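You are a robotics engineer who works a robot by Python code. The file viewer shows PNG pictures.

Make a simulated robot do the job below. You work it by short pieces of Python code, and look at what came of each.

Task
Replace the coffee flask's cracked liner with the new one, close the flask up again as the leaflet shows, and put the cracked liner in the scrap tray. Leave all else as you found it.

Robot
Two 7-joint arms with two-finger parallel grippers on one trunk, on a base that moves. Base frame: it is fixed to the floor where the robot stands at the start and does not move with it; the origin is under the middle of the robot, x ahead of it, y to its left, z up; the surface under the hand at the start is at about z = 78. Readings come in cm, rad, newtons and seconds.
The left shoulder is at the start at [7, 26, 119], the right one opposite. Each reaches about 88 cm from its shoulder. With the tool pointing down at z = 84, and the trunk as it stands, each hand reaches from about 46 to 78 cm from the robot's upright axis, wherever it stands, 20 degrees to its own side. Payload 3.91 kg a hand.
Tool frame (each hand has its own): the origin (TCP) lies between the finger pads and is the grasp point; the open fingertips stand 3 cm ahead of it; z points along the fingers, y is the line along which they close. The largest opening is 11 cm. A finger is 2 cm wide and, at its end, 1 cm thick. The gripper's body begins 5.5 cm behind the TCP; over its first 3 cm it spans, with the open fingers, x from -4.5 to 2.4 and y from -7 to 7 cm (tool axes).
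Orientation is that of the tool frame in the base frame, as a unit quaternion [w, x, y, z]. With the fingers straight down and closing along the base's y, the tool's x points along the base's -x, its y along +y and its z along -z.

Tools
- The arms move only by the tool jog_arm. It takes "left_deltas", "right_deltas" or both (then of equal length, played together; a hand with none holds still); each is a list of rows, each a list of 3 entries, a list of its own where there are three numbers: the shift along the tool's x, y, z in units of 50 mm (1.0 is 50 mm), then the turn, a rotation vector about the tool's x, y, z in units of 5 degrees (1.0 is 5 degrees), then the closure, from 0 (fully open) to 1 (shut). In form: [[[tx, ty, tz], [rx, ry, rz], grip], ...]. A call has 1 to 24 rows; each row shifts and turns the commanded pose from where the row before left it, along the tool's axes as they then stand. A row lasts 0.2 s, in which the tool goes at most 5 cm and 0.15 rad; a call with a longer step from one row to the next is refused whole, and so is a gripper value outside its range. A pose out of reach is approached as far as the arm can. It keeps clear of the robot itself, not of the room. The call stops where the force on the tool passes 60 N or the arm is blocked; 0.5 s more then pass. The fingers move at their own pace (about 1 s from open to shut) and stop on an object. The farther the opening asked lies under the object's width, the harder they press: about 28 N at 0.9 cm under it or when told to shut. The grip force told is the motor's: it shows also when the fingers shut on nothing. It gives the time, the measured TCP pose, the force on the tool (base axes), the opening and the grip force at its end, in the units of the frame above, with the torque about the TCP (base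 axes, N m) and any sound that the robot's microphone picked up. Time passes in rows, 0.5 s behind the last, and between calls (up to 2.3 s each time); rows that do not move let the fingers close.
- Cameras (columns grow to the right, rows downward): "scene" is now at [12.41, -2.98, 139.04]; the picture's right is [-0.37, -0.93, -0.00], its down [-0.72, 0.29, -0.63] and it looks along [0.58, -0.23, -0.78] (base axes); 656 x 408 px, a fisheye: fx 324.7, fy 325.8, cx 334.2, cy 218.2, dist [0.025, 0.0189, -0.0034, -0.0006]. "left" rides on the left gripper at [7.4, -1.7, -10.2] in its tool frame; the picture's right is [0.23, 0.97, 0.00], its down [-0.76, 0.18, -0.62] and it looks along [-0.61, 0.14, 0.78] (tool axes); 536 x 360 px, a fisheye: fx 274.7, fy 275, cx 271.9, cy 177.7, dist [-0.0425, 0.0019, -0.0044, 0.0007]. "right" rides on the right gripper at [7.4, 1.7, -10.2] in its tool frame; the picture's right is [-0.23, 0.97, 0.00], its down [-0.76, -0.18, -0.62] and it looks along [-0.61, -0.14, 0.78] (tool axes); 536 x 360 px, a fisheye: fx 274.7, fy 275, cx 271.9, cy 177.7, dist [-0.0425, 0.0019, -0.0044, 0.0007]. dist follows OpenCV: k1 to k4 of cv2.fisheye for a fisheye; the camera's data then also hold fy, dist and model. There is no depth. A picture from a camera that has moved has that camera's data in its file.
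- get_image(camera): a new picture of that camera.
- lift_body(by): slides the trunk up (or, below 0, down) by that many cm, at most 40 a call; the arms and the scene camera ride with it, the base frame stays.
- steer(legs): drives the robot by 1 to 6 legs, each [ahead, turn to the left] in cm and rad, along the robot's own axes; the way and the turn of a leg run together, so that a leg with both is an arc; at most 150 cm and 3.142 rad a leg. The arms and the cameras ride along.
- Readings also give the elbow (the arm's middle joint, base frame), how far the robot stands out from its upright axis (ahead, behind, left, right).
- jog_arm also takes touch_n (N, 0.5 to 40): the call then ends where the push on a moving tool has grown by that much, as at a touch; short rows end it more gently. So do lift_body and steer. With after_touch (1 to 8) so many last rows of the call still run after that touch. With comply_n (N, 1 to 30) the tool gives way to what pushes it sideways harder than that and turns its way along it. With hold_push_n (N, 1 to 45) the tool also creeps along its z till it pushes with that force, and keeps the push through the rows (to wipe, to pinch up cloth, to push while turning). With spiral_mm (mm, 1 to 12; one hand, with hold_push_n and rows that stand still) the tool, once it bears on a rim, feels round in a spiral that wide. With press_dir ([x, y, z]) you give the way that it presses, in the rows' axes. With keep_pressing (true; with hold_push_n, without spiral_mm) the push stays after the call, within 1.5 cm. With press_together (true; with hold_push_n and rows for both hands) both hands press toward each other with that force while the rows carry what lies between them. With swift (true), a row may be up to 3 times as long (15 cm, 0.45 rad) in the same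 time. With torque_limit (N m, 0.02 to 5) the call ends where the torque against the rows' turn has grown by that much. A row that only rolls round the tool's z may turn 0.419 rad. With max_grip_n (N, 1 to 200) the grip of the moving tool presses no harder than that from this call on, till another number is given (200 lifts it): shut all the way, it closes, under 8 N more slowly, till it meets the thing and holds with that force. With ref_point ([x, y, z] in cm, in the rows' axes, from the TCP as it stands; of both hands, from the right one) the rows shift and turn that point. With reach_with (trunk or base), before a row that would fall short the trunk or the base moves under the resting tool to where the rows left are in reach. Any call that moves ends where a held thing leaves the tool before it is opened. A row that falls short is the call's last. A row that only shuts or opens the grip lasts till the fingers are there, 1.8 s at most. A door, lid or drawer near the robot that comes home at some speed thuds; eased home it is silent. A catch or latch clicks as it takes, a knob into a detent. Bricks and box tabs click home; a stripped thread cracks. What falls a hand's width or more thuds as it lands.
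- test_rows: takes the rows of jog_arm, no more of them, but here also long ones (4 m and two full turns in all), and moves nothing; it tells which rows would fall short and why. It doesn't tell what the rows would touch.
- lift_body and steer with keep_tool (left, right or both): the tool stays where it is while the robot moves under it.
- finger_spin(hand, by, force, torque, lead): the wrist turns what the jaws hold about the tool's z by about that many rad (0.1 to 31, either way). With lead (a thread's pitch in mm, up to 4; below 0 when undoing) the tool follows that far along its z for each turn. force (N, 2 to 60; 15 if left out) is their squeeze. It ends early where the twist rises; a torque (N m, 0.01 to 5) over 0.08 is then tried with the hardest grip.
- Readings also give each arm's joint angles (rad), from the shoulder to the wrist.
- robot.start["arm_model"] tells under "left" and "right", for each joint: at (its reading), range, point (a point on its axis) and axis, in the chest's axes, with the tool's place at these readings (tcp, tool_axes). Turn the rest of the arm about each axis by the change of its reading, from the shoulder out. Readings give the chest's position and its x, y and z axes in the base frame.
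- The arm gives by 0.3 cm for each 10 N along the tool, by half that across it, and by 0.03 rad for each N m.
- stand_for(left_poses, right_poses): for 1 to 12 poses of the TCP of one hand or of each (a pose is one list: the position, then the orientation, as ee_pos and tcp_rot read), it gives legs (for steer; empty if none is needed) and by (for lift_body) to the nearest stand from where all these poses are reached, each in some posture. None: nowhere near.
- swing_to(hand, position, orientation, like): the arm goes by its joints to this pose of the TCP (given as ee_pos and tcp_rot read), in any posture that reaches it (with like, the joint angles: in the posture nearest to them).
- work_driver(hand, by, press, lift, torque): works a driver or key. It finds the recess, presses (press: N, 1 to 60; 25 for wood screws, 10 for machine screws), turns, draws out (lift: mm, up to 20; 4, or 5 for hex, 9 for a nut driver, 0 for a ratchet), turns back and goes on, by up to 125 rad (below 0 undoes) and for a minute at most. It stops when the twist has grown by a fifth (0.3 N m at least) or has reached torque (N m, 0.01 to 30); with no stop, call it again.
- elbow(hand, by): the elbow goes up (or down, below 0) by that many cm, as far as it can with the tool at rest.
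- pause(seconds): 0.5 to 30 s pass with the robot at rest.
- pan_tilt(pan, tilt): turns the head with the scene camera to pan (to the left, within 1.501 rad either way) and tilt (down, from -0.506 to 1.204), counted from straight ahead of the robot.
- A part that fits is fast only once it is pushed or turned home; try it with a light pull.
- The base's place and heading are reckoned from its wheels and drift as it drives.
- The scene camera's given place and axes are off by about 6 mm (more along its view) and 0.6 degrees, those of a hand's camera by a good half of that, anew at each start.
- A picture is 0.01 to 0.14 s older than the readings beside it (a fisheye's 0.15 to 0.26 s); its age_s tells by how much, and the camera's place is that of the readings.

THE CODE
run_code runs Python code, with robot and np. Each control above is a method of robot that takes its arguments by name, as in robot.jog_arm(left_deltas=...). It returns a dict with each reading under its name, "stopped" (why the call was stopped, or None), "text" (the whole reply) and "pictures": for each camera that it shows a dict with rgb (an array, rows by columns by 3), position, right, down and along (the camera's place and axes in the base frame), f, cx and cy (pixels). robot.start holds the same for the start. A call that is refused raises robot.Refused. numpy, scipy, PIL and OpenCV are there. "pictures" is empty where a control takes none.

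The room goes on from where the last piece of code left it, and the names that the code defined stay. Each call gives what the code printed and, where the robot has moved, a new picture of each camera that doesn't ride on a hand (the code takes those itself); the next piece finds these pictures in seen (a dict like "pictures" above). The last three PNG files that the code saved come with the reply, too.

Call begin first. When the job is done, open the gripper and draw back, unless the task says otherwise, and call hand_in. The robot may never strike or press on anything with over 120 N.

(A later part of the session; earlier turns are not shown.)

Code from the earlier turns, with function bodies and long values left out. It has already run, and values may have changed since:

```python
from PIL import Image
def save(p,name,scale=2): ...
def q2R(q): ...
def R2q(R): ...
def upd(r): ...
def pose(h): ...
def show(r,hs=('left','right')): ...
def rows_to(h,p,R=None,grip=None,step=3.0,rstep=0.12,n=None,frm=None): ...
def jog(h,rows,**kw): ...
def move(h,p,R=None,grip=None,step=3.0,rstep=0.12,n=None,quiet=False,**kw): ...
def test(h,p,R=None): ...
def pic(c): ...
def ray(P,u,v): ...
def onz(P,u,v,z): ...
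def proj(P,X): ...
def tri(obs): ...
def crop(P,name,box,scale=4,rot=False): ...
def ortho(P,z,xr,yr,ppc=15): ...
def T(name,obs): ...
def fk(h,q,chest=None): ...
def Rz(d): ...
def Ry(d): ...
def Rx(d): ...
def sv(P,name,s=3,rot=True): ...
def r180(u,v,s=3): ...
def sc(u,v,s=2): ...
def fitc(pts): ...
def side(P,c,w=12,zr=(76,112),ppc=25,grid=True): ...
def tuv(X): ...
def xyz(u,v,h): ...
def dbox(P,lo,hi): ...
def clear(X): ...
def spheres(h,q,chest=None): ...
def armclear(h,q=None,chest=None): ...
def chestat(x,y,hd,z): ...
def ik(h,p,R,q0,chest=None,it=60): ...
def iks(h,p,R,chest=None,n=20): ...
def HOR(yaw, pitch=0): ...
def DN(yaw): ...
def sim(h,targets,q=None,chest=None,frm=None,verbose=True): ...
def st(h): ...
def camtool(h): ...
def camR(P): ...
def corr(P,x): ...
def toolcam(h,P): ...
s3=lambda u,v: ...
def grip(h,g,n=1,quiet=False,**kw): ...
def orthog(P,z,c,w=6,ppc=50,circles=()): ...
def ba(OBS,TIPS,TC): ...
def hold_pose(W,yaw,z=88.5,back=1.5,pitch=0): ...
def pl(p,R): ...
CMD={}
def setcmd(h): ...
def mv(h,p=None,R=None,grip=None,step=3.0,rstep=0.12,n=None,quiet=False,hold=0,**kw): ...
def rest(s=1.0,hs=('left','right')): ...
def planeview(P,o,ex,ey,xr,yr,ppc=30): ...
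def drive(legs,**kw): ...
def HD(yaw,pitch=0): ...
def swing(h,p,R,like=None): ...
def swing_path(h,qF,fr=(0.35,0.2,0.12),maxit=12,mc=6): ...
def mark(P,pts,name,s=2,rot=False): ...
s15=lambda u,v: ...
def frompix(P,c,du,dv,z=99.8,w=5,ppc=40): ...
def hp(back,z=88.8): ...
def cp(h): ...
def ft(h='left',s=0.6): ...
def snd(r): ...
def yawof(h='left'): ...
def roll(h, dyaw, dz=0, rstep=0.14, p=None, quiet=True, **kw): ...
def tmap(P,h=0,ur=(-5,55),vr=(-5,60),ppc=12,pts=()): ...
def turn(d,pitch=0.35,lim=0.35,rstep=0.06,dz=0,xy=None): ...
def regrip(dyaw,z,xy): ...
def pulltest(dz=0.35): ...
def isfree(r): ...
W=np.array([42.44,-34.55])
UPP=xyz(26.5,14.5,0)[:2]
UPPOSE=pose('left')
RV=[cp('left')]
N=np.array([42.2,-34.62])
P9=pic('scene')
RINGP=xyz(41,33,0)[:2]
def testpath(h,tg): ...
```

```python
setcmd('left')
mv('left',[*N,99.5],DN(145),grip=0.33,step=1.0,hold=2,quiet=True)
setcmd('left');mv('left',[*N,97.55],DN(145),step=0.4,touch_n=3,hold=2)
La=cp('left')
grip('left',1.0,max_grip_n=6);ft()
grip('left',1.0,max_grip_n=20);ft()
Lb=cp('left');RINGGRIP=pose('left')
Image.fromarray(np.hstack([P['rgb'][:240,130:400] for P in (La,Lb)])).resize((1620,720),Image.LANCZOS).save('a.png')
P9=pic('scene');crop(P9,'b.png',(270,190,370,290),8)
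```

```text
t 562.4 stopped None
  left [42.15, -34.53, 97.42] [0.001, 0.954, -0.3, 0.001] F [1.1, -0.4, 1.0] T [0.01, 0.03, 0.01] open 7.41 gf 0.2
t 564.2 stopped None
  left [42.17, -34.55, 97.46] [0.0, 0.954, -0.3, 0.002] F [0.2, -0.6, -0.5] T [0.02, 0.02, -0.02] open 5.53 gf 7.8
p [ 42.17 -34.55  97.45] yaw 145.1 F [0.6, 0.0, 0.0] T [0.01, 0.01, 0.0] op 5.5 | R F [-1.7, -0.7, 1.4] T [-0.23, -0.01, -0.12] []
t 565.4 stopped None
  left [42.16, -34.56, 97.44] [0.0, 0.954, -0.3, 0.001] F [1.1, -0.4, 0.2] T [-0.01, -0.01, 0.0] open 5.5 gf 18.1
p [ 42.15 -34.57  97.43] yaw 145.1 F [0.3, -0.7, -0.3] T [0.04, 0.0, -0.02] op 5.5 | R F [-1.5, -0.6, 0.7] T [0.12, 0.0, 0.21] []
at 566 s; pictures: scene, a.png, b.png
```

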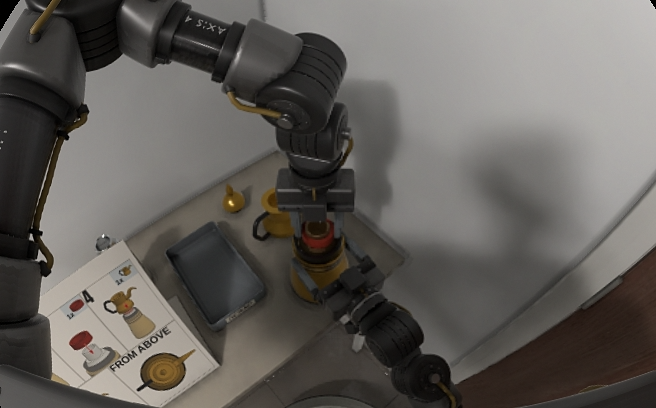

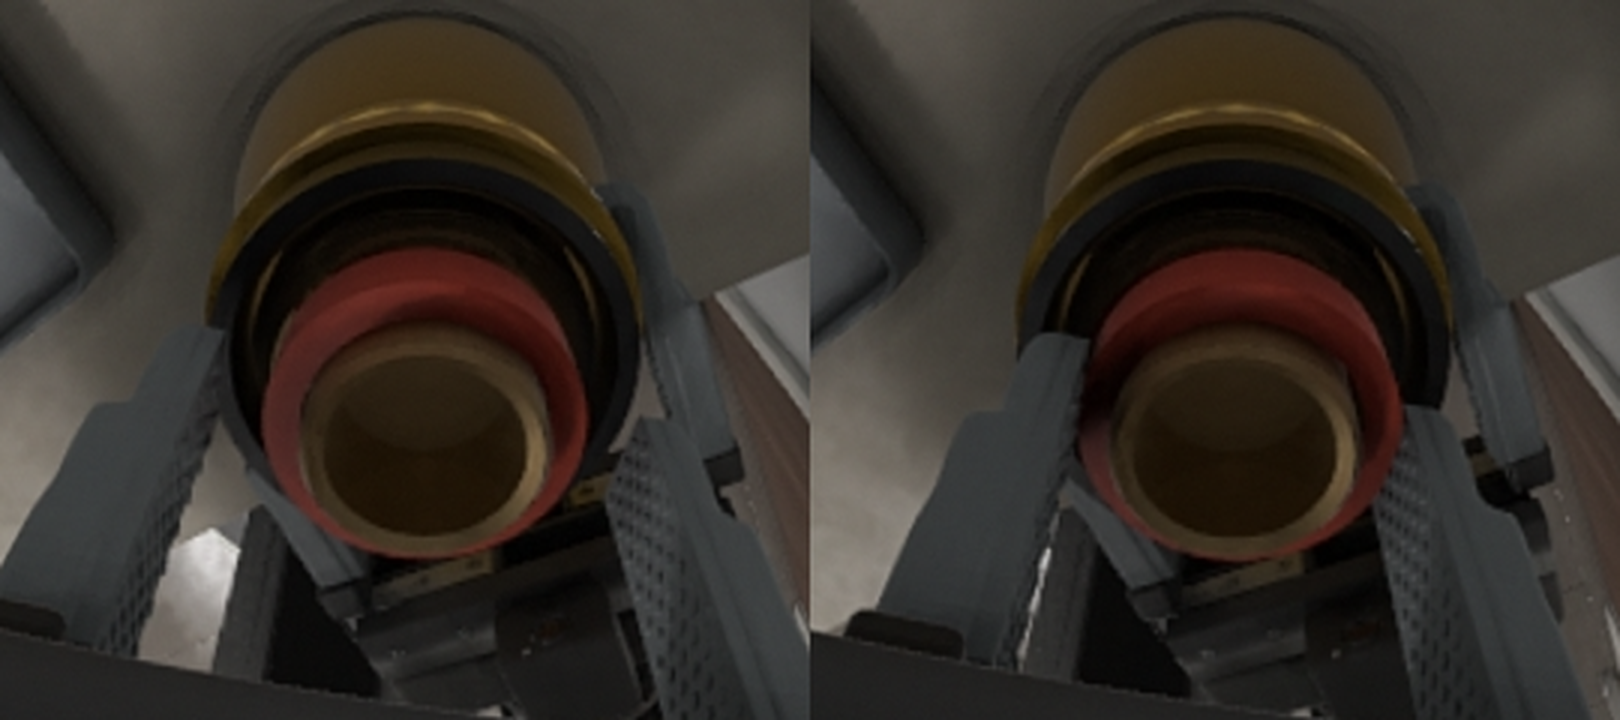

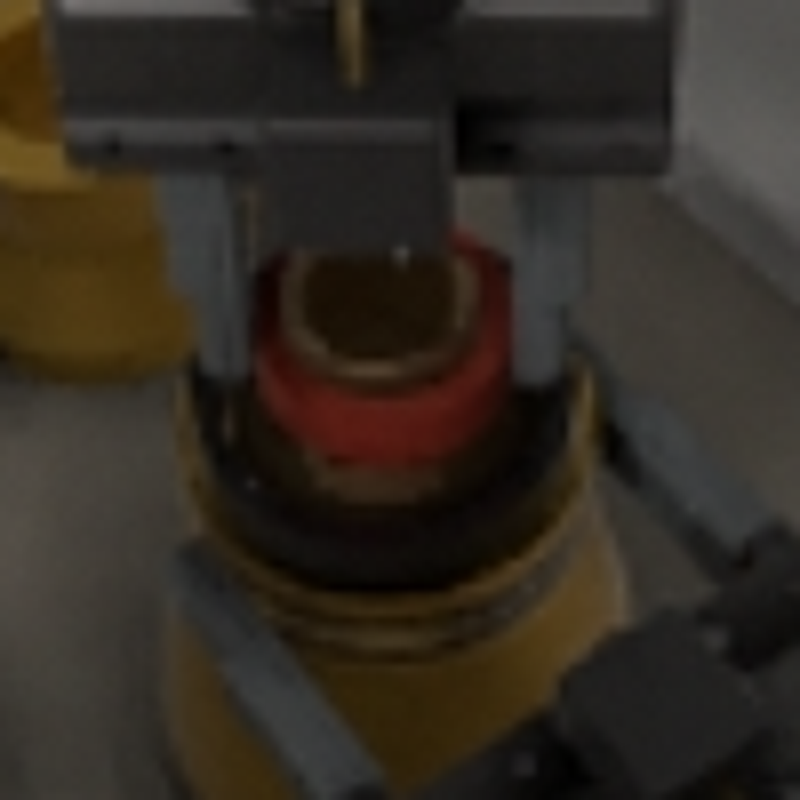

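```python
setcmd('left');p0=CMD['left'][0].copy()
mv('left',p0+[0,0,1.0],step=0.2,quiet=True);ft()
La=cp('left')
mv('left',p0+[0,0,3.5],step=0.3,quiet=True);ft()
Lb=cp('left')
Image.fromarray(np.hstack([P['rgb'][:240,130:400] for P in (La,Lb)])).resize((1620,720),Image.LANCZOS).save('a.png')
P9=pic('scene');crop(P9,'b.png',(270,180,370,280),8)
```

```text
p [ 42.26 -34.65  98.39] yaw 145.1 F [0.3, -0.2, -0.3] T [-0.01, 0.02, 0.02] op 5.5 | R F [-1.6, -0.7, 0.2] T [-0.25, -0.11, -0.15] []
p [ 42.14 -34.66 101.01] yaw 145.1 F [0.4, 0.5, -0.6] T [0.01, 0.0, 0.01] op 5.5 | R F [-1.0, -0.9, -0.3] T [0.13, 0.1, 0.24] []
at 571 s; pictures: scene, a.png, b.png
```

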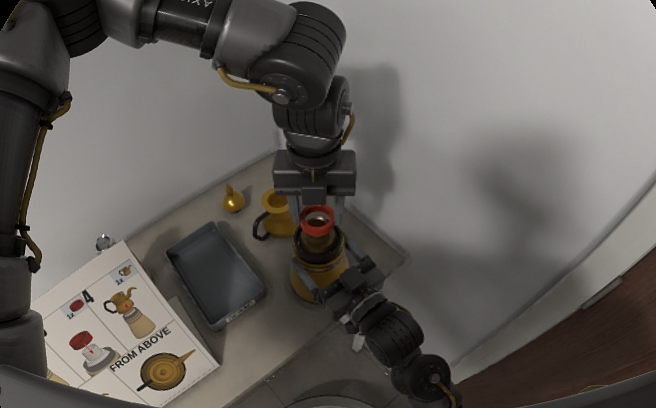

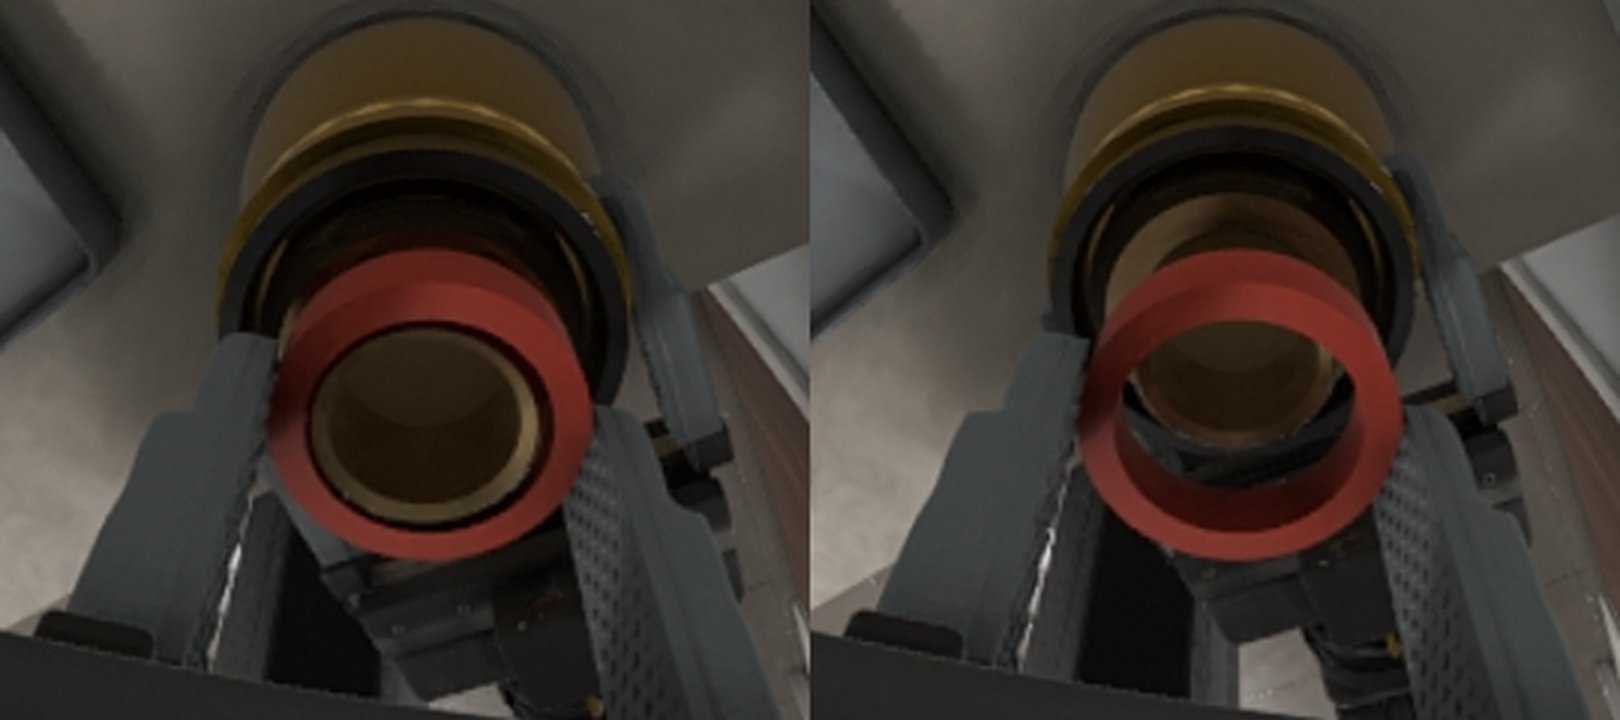

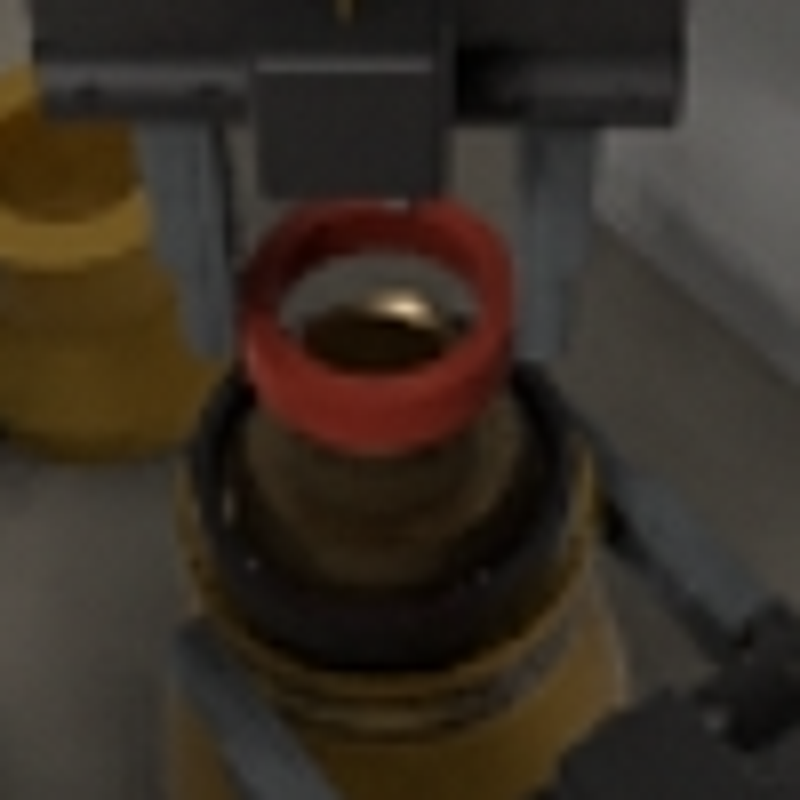

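```python
RINGREF=(La,Lb)
mv('left',[*N,103],step=1.0,quiet=True)
roll('left',25-yawof());st('left')
mv('left',[60,-24,101],step=2.0,quiet=True)
mv('left',[*RINGP,96],step=2.0,touch_n=5);st('left')
mv('left',[*RINGP,84],step=1.5,touch_n=4);st('left')
La=cp('left');sv(La,'c.png',2,False)
```

```text
q [2.309, -0.045, -2.227, 1.89, -0.698, 0.518, -1.751] elbow [45.85, -13.44, 142.69] {'rwall': 10.1, 'bwall': 25.2, 'table': 22.0, 'leaf': 20.7} []
t 584.8 stopped None
  left [72.02, -15.31, 95.84] [-0.005, -0.217, 0.976, 0.002] F [0.1, -1.1, -0.3] T [0.0, 0.02, 0.0] open 5.5 gf 16.2
  q [2.012, 0.569, -2.339, 1.489, -1.084, 0.415, -2.787] elbow [60.31, 4.17, 130.96] {'rwall': 26.2, 'bwall': 0.2, 'table': 14.9, 'leaf': 13.6} []
t 590.0 stopped None
  left [72.22, -15.27, 84.01] [-0.005, -0.217, 0.976, 0.002] F [-0.9, 0.4, 0.7] T [0.0, 0.01, -0.03] open 5.5 gf 15.4
  q [1.766, 0.552, -2.346, 1.405, -0.929, 0.278, -2.789] elbow [62.08, 2.29, 122.93] {'rwall': 26.1, 'bwall': 0.3, 'table': 2.9, 'leaf': 9.7} []
at 590 s; pictures: scene, c.png
```

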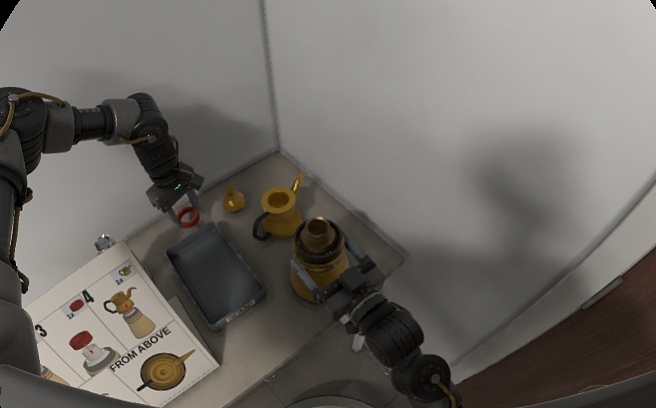

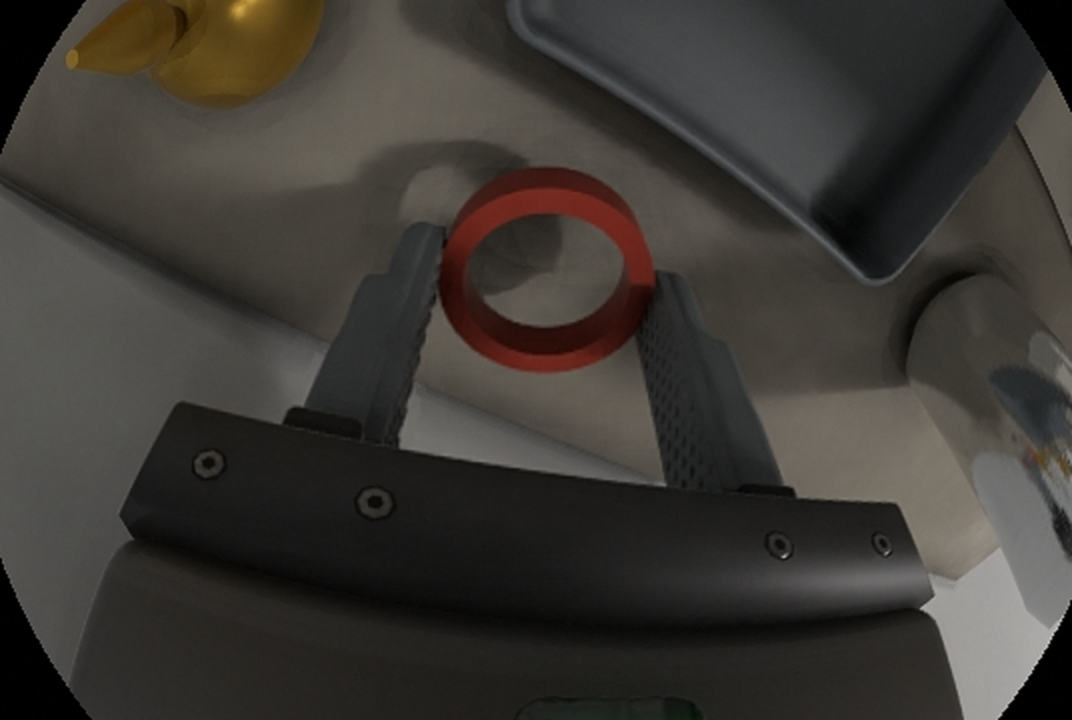

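```python
print(tuv(np.array([onz(La,*sc(u,v),81.5) for u,v in((530,42),(700,160),(870,283))])),tuv(pose('left')[0]))
setcmd('left')
mv('left',[*RINGP,80.3],DN(25),step=0.2,touch_n=2.5);ft()
RINGPOSE=pose('left');La=cp('left');sv(La,'c.png',2,False)
```

```text
[[35.55 29.28  3.5 ]
 [35.69 34.27  3.5 ]
 [35.15 41.3   3.5 ]] [[41.03 32.99  6.01]]
t 593.1 stopped stopped in row 13 (left hand): the force on the tool changed by as much as was asked; the commanded pose now lies on the row's line, as far along as the tool got
  left [72.07, -15.24, 81.71] [-0.003, -0.213, 0.977, -0.002] F [-0.5, 0.0, -0.1] T [0.01, 0.02, -0.03] open 5.5 gf 15.9
p [ 72.07 -15.24  81.71] yaw 24.6 F [-0.7, -0.9, -0.2] T [0.0, -0.02, 0.0] op 5.5 | R F [-0.9, -0.5, 1.3] T [-0.25, -0.06, -0.22] []
at 594 s; pictures: scene, c.png
```

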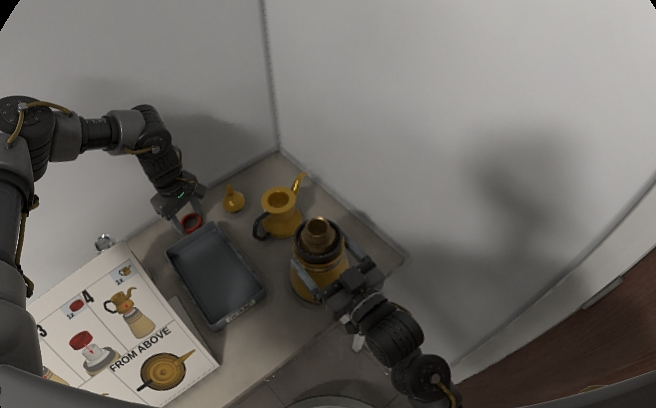

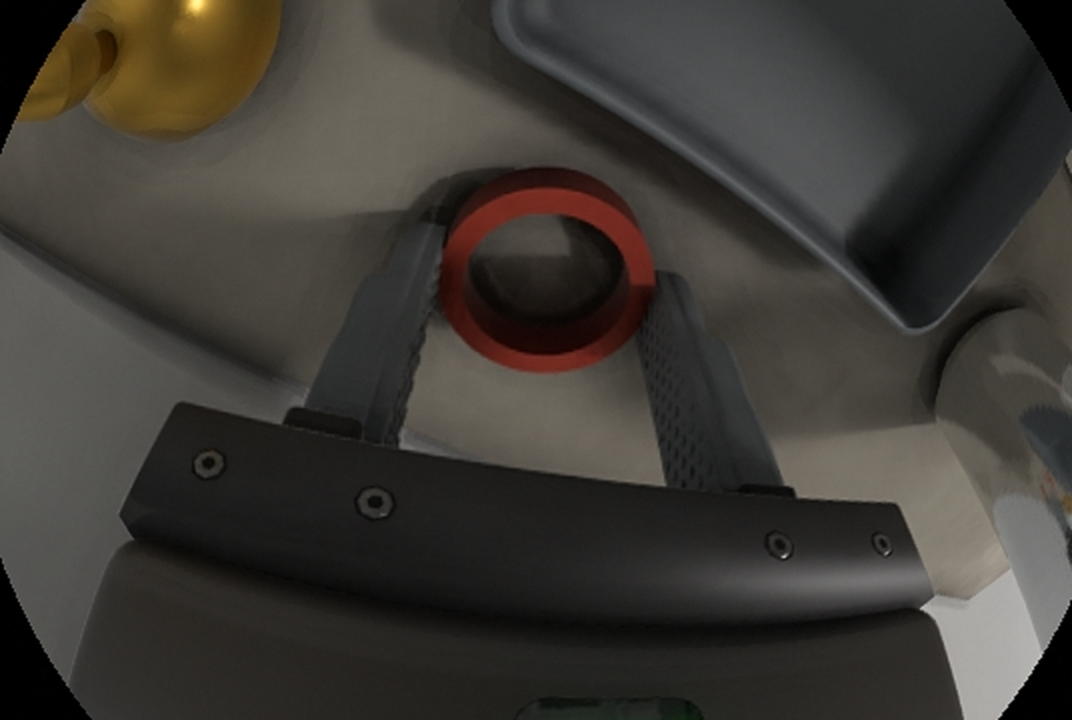

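```python
for k in range(5):
    mv('left',CMD['left'][0]-[0,0,0.17],n=1,quiet=True);r=ft()
    if r['left_contact_force'][2]>2.5:break
La=cp('left');sv(La,'c.png',2,False)
```

```text
p [ 72.07 -15.25  81.7 ] yaw 24.6 F [-0.1, 0.3, 5.5] T [0.11, 0.06, 0.03] op 5.5 | R F [-0.2, -0.7, 0.4] T [-0.08, -0.14, 0.16] []
at 595 s; pictures: scene, c.png
```

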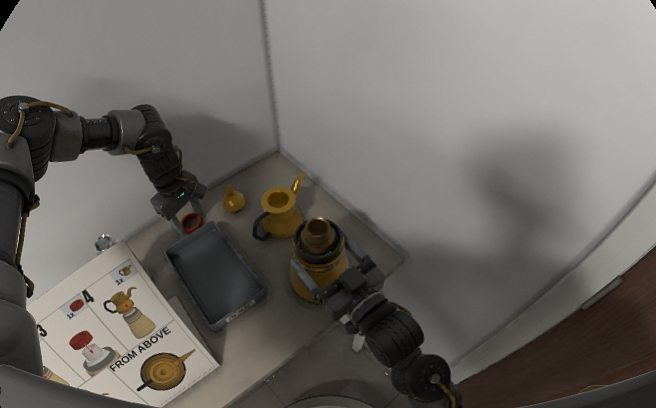

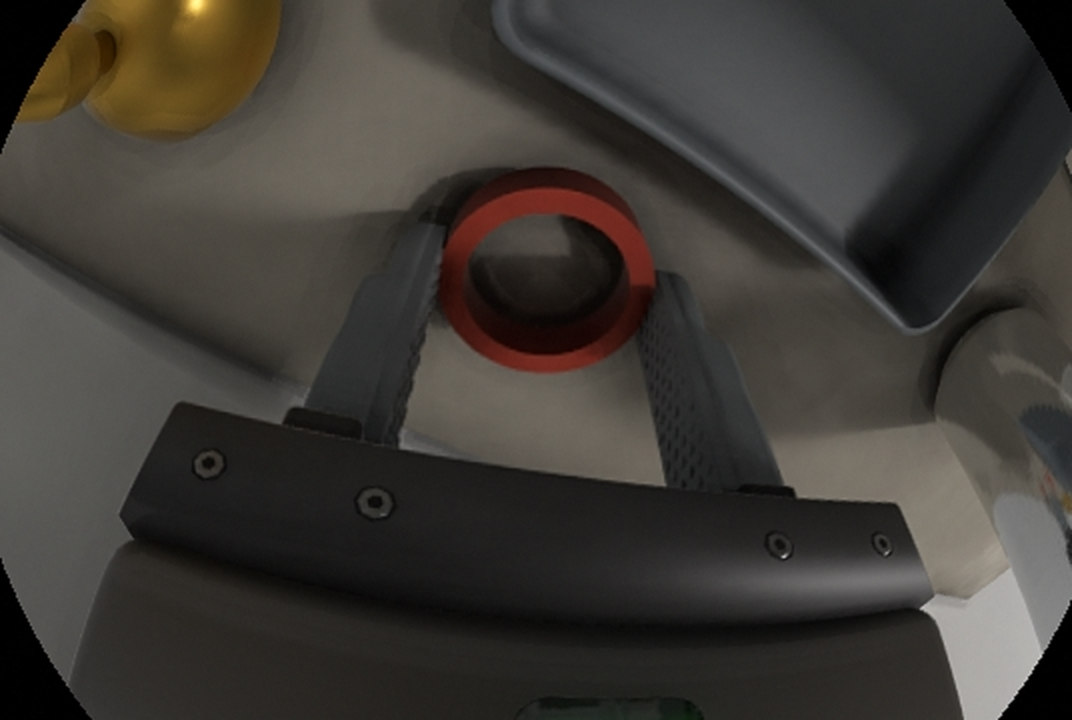

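```python
mv('left',CMD['left'][0]+[0,0,0.12],n=1,quiet=True)
grip('left',0.33);RINGPOSE=pose('left')
La=cp('left')
setcmd('left');mv('left',RINGPOSE[0]+[0,0,5],step=0.8,quiet=True)
Lb=cp('left')
Image.fromarray(np.hstack([P['rgb'][:240,130:400] for P in (La,Lb)])).resize((1620,720),Image.LANCZOS).save('a.png')
mv('left',[68,-16,104],step=2.0,quiet=True)
mv('left',[60,-15,104],DN(80),step=2.0,hold=2);st('left')
NV=[cp('left')];sv(NV[0],'b.png',3,False)
mv('left',[*N,102],DN(145),step=2.0,hold=2);st('left')
Lb=cp('left');sv(Lb,'c.png',2,False)
```

```text
t 595.8 stopped None
  left [72.07, -15.24, 81.7] [-0.002, -0.217, 0.976, -0.002] F [0.1, 0.5, 0.5] T [0.01, 0.01, -0.01] open 7.39 gf 0.1
t 601.9 stopped None
  left [59.99, -15.03, 103.79] [0.003, -0.641, 0.767, -0.003] F [0.7, 0.6, -0.3] T [-0.02, 0.01, 0.0] open 7.39 gf 0.1
  q [2.176, 0.66, -2.084, 1.99, -1.274, 0.374, -1.443] elbow [58.49, 8.63, 135.47] {'rwall': 24.2, 'bwall': 10.2, 'table': 22.9, 'leaf': 7.4} []
t 605.3 stopped None
  left [42.0, -34.59, 101.9] [0.0, 0.954, -0.3, 0.003] F [0.1, 0.2, 0.0] T [0.01, 0.01, 0.03] open 7.39 gf 0.2
  q [2.032, 0.056, -1.848, 1.854, -1.204, 0.368, 0.23] elbow [51.97, -13.71, 134.91] {'rwall': 10.6, 'bwall': 18.9, 'table': 21.0, 'leaf': 17.5} []
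at 605 s; pictures: scene, a.png, b.png, c.png
```

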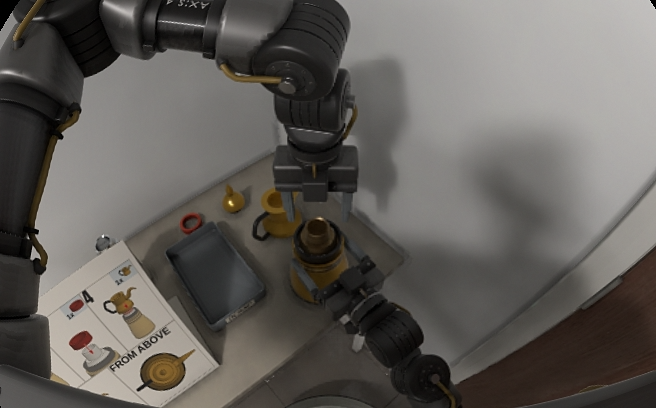

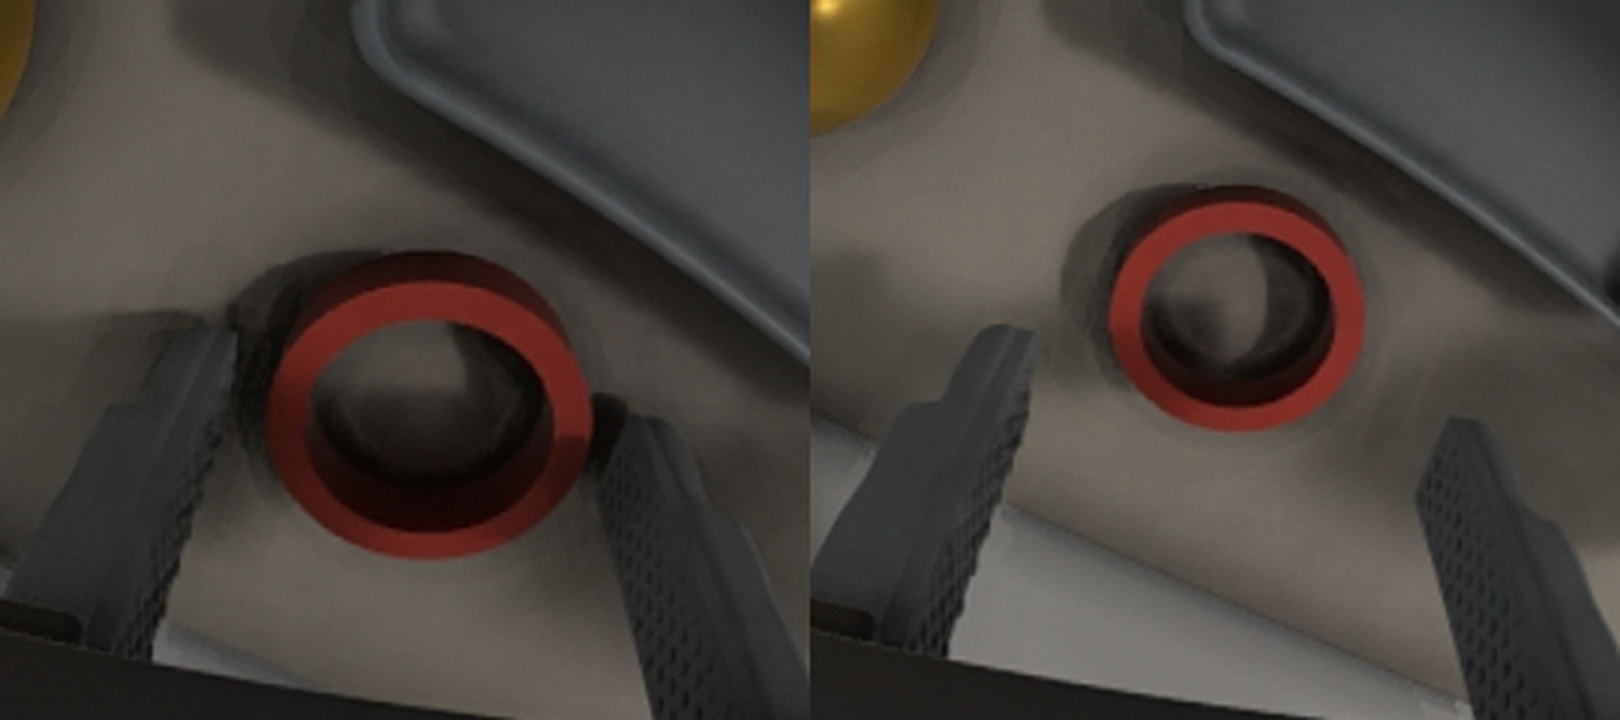

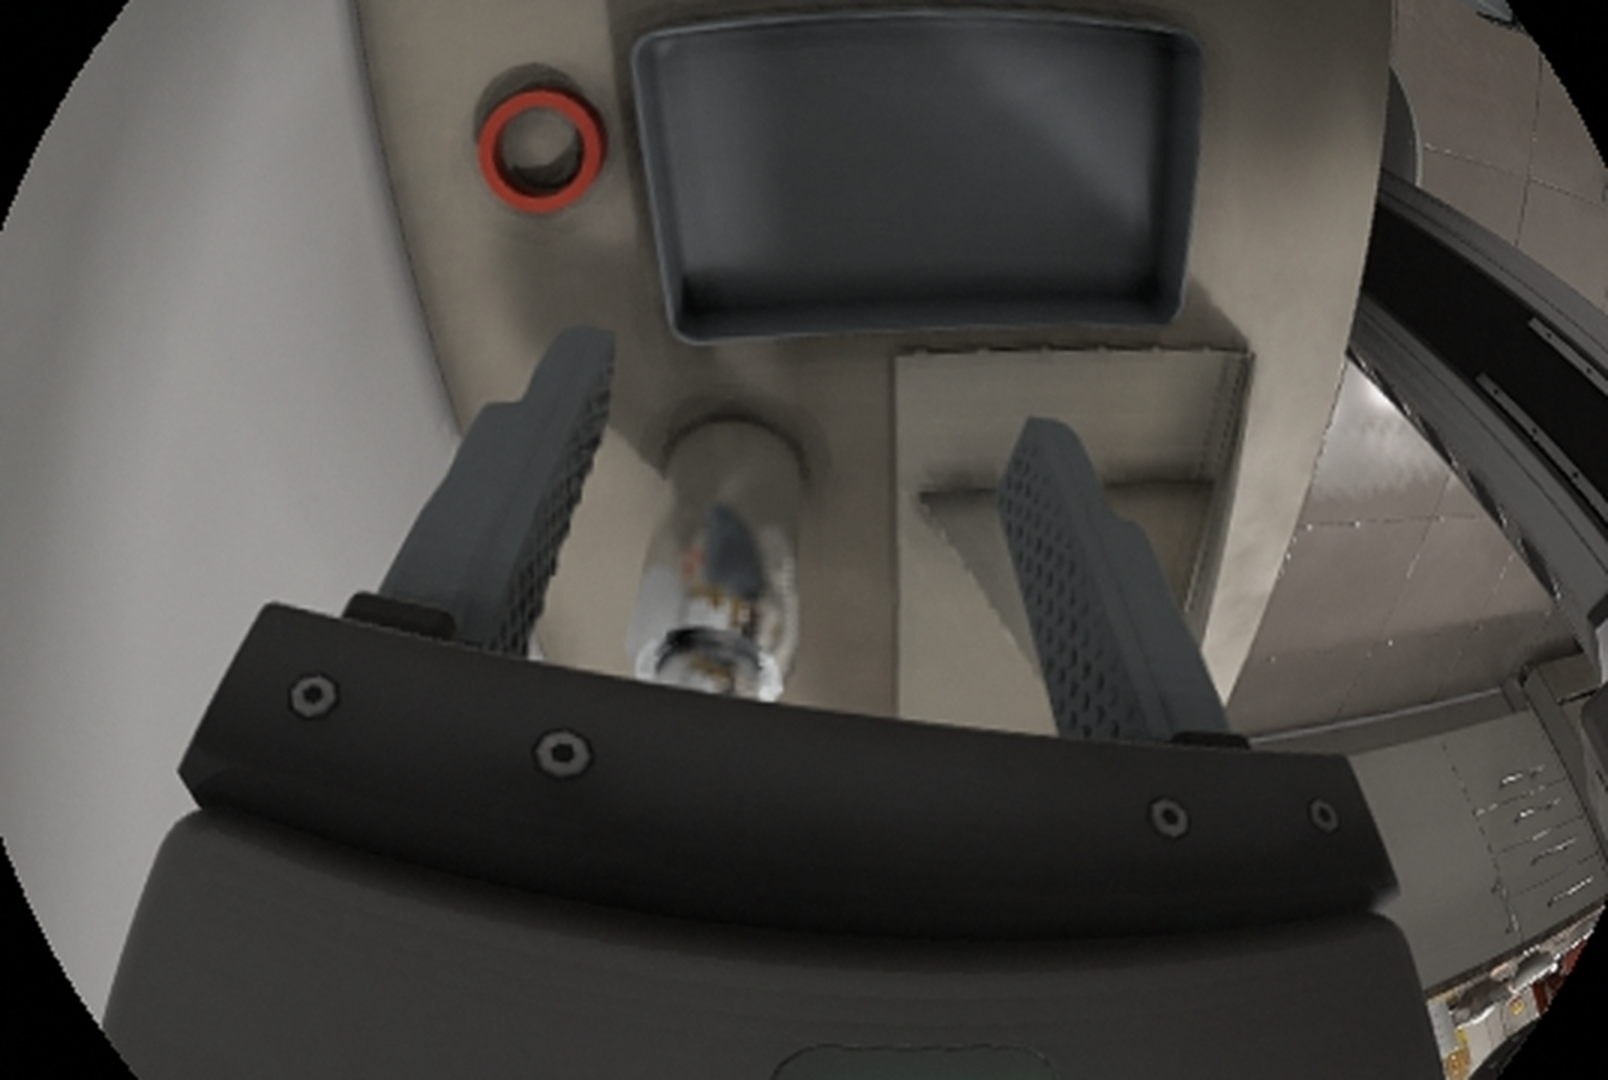

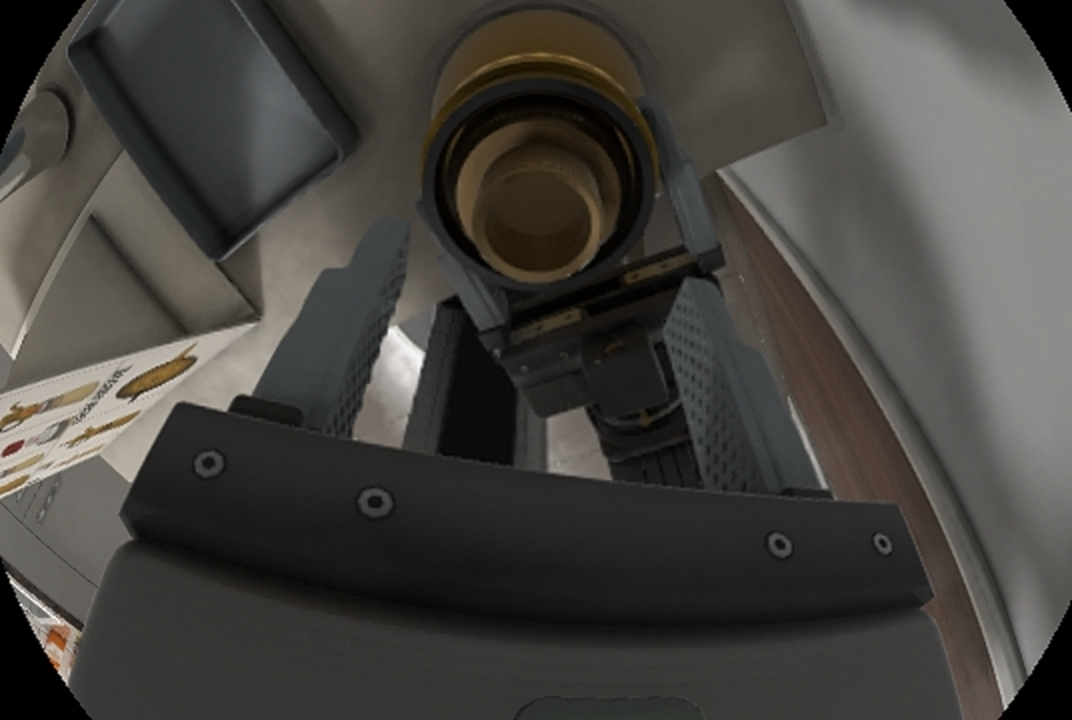

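```python
SCR=xyz(22,34,0)[:2];print(SCR)
tg=[([*N,97.4],DN(145)),([*N,114],DN(145)),([*SCR,114],DN(100)),([*SCR,97],DN(100))]
setcmd('left');sim('left',tg);testpath('left',tg)
mv('left',[*N,99.5],DN(145),grip=0.45,step=1.0,hold=2,quiet=True)
setcmd('left');mv('left',[*N,97.4],DN(145),step=0.4,touch_n=3,hold=2)
La=cp('left')
grip('left',1.0,max_grip_n=5);ft()
grip('left',1.0,max_grip_n=18);ft()
Lb=cp('left');LINGRIP=pose('left');LINREF=Lb
Image.fromarray(np.hstack([P['rgb'][:240,130:400] for P in (La,Lb)])).resize((1620,720),Image.LANCZOS).save('a.png')
P9=pic('scene');crop(P9,'b.png',(270,190,370,290),8)
```

```text
[ 53.19 -16.22]
[ 42.2  -34.62  97.4 ] True [ 1.95  0.04 -1.9   1.85 -1.17  0.28  0.23] {'rwall': 10.6, 'bwall': 18.2, 'table': 16.4, 'leaf': 16.0} elbow [ 53.17 -14.76 131.71]
[ 42.2  -34.62 114.  ] True [ 2.25  0.07 -1.77  1.74 -1.3   0.65  0.11] {'rwall': 10.6, 'bwall': 18.6, 'table': 19.7, 'leaf': 17.1} elbow [ 48.95 -10.67 142.19]
[ 53.19 -16.22 114.  ] True [ 2.38  0.59 -1.94  2.09 -1.34  0.62 -0.91] {'rwall': 12.3, 'bwall': 14.2, 'table': 33.0, 'leaf': 12.1} elbow [ 54.77   8.5  141.81]
[ 53.19 -16.22  97.  ] True [ 2.02  0.59 -2.05  2.2  -1.18  0.17 -0.8 ] {'rwall': 24.0, 'bwall': 9.1, 'table': 16.0, 'leaf': 5.8} elbow [ 60.28   4.9  131.8 ]
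every row is in reach
t 608.1 stopped None
  left [42.31, -34.59, 97.38] [-0.002, 0.954, -0.301, -0.001] F [0.7, 0.7, 0.9] T [0.03, 0.01, 0.03] open 6.08 gf 0.1
t 610.7 stopped None
  left [42.3, -34.58, 97.36] [-0.001, 0.954, -0.301, -0.001] F [-0.1, 0.4, 1.0] T [-0.01, 0.02, 0.01] open 4.16 gf 5.6
p [ 42.3  -34.58  97.36] yaw 145.0 F [0.7, -0.3, 0.7] T [0.02, 0.01, 0.03] op 4.17 | R F [-1.9, -0.6, 0.6] T [-0.07, -0.11, -0.18] []
t 611.8 stopped None
  left [42.29, -34.59, 97.36] [-0.001, 0.954, -0.301, -0.001] F [0.7, -0.7, 1.1] T [0.0, 0.02, -0.01] open 4.16 gf 15.9
p [ 42.29 -34.59  97.36] yaw 145.0 F [-0.5, 0.4, 0.0] T [-0.03, -0.03, 0.0] op 4.13 | R F [-0.9, -1.7, 1.3] T [-0.07, 0.15, -0.03] []
at 612 s; pictures: scene, a.png, b.png
```

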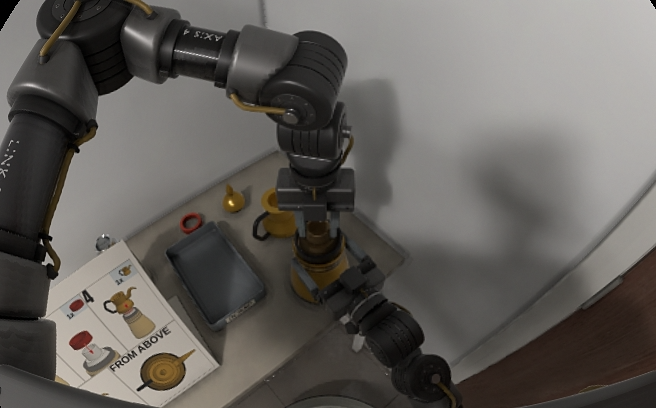

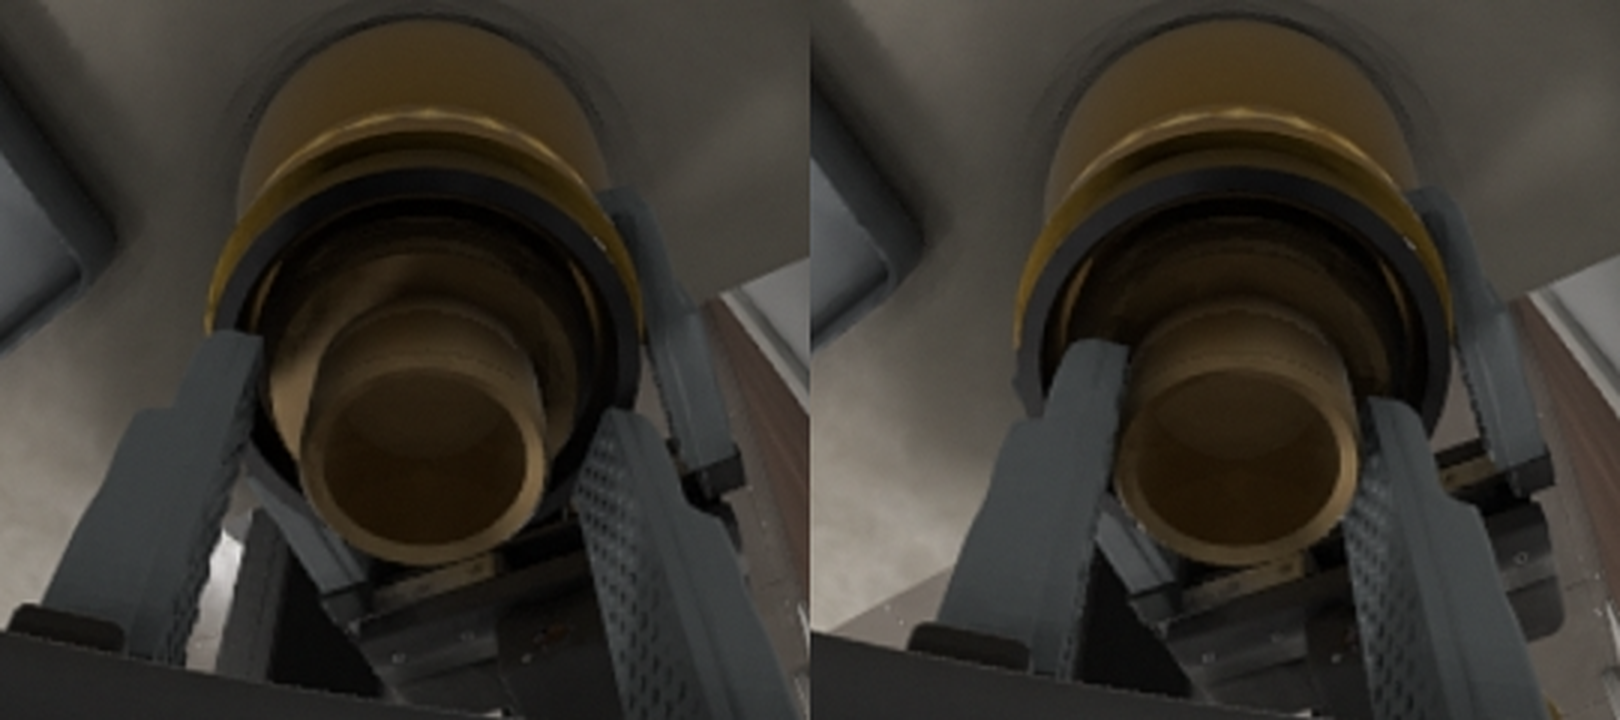

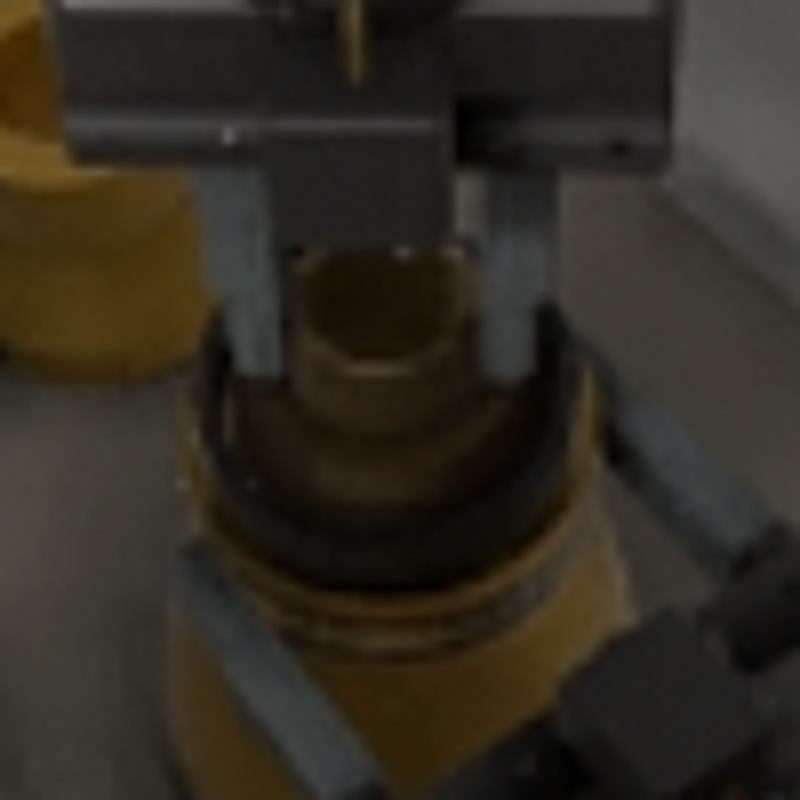

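```python
setcmd('left');N=np.array([42.26,-34.6])
mv('left',[*N,98.4],step=0.2,quiet=True);r=ft()
if r['left_contact_force'][2]>-6:
    mv('left',[*N,106],step=0.5,touch_n=4);ft()
    Pm=pic('scene');crop(Pm,'a.png',(260,120,390,320),5)
    mv('left',[*N,114.5],step=0.6,touch_n=4);ft()
P9=pic('scene');crop(P9,'b.png',(260,120,390,320),5)
LINOUT=cp('left');sv(LINOUT,'c.png',2,False)
```

```text
p [ 42.18 -34.67  98.28] yaw 145.0 F [-0.5, 0.2, -2.3] T [0.01, 0.0, -0.01] op 4.13 | R F [-1.5, -1.4, 0.7] T [-0.08, -0.03, 0.15] []
t 618.0 stopped None
  left [42.17, -34.73, 105.96] [-0.001, 0.954, -0.301, -0.001] F [-0.4, 0.2, -1.6] T [-0.01, 0.01, -0.03] open 4.13 gf 15.8
p [ 42.17 -34.72 105.92] yaw 145.0 F [0.5, -0.1, -1.3] T [0.01, 0.02, 0.02] op 4.13 | R F [-0.9, 0.1, 1.0] T [0.12, 0.01, 0.03] []
t 622.4 stopped None
  left [42.24, -34.63, 114.54] [-0.001, 0.954, -0.301, -0.001] F [0.1, -0.5, -1.6] T [0.01, -0.01, 0.02] open 4.13 gf 15.4
p [ 42.23 -34.63 114.49] yaw 145.0 F [0.1, 0.0, -2.4] T [0.03, 0.02, 0.0] op 4.13 | R F [-1.9, 0.2, 0.7] T [0.13, 0.01, 0.04] []
at 623 s; pictures: scene, a.png, b.png, c.png
```

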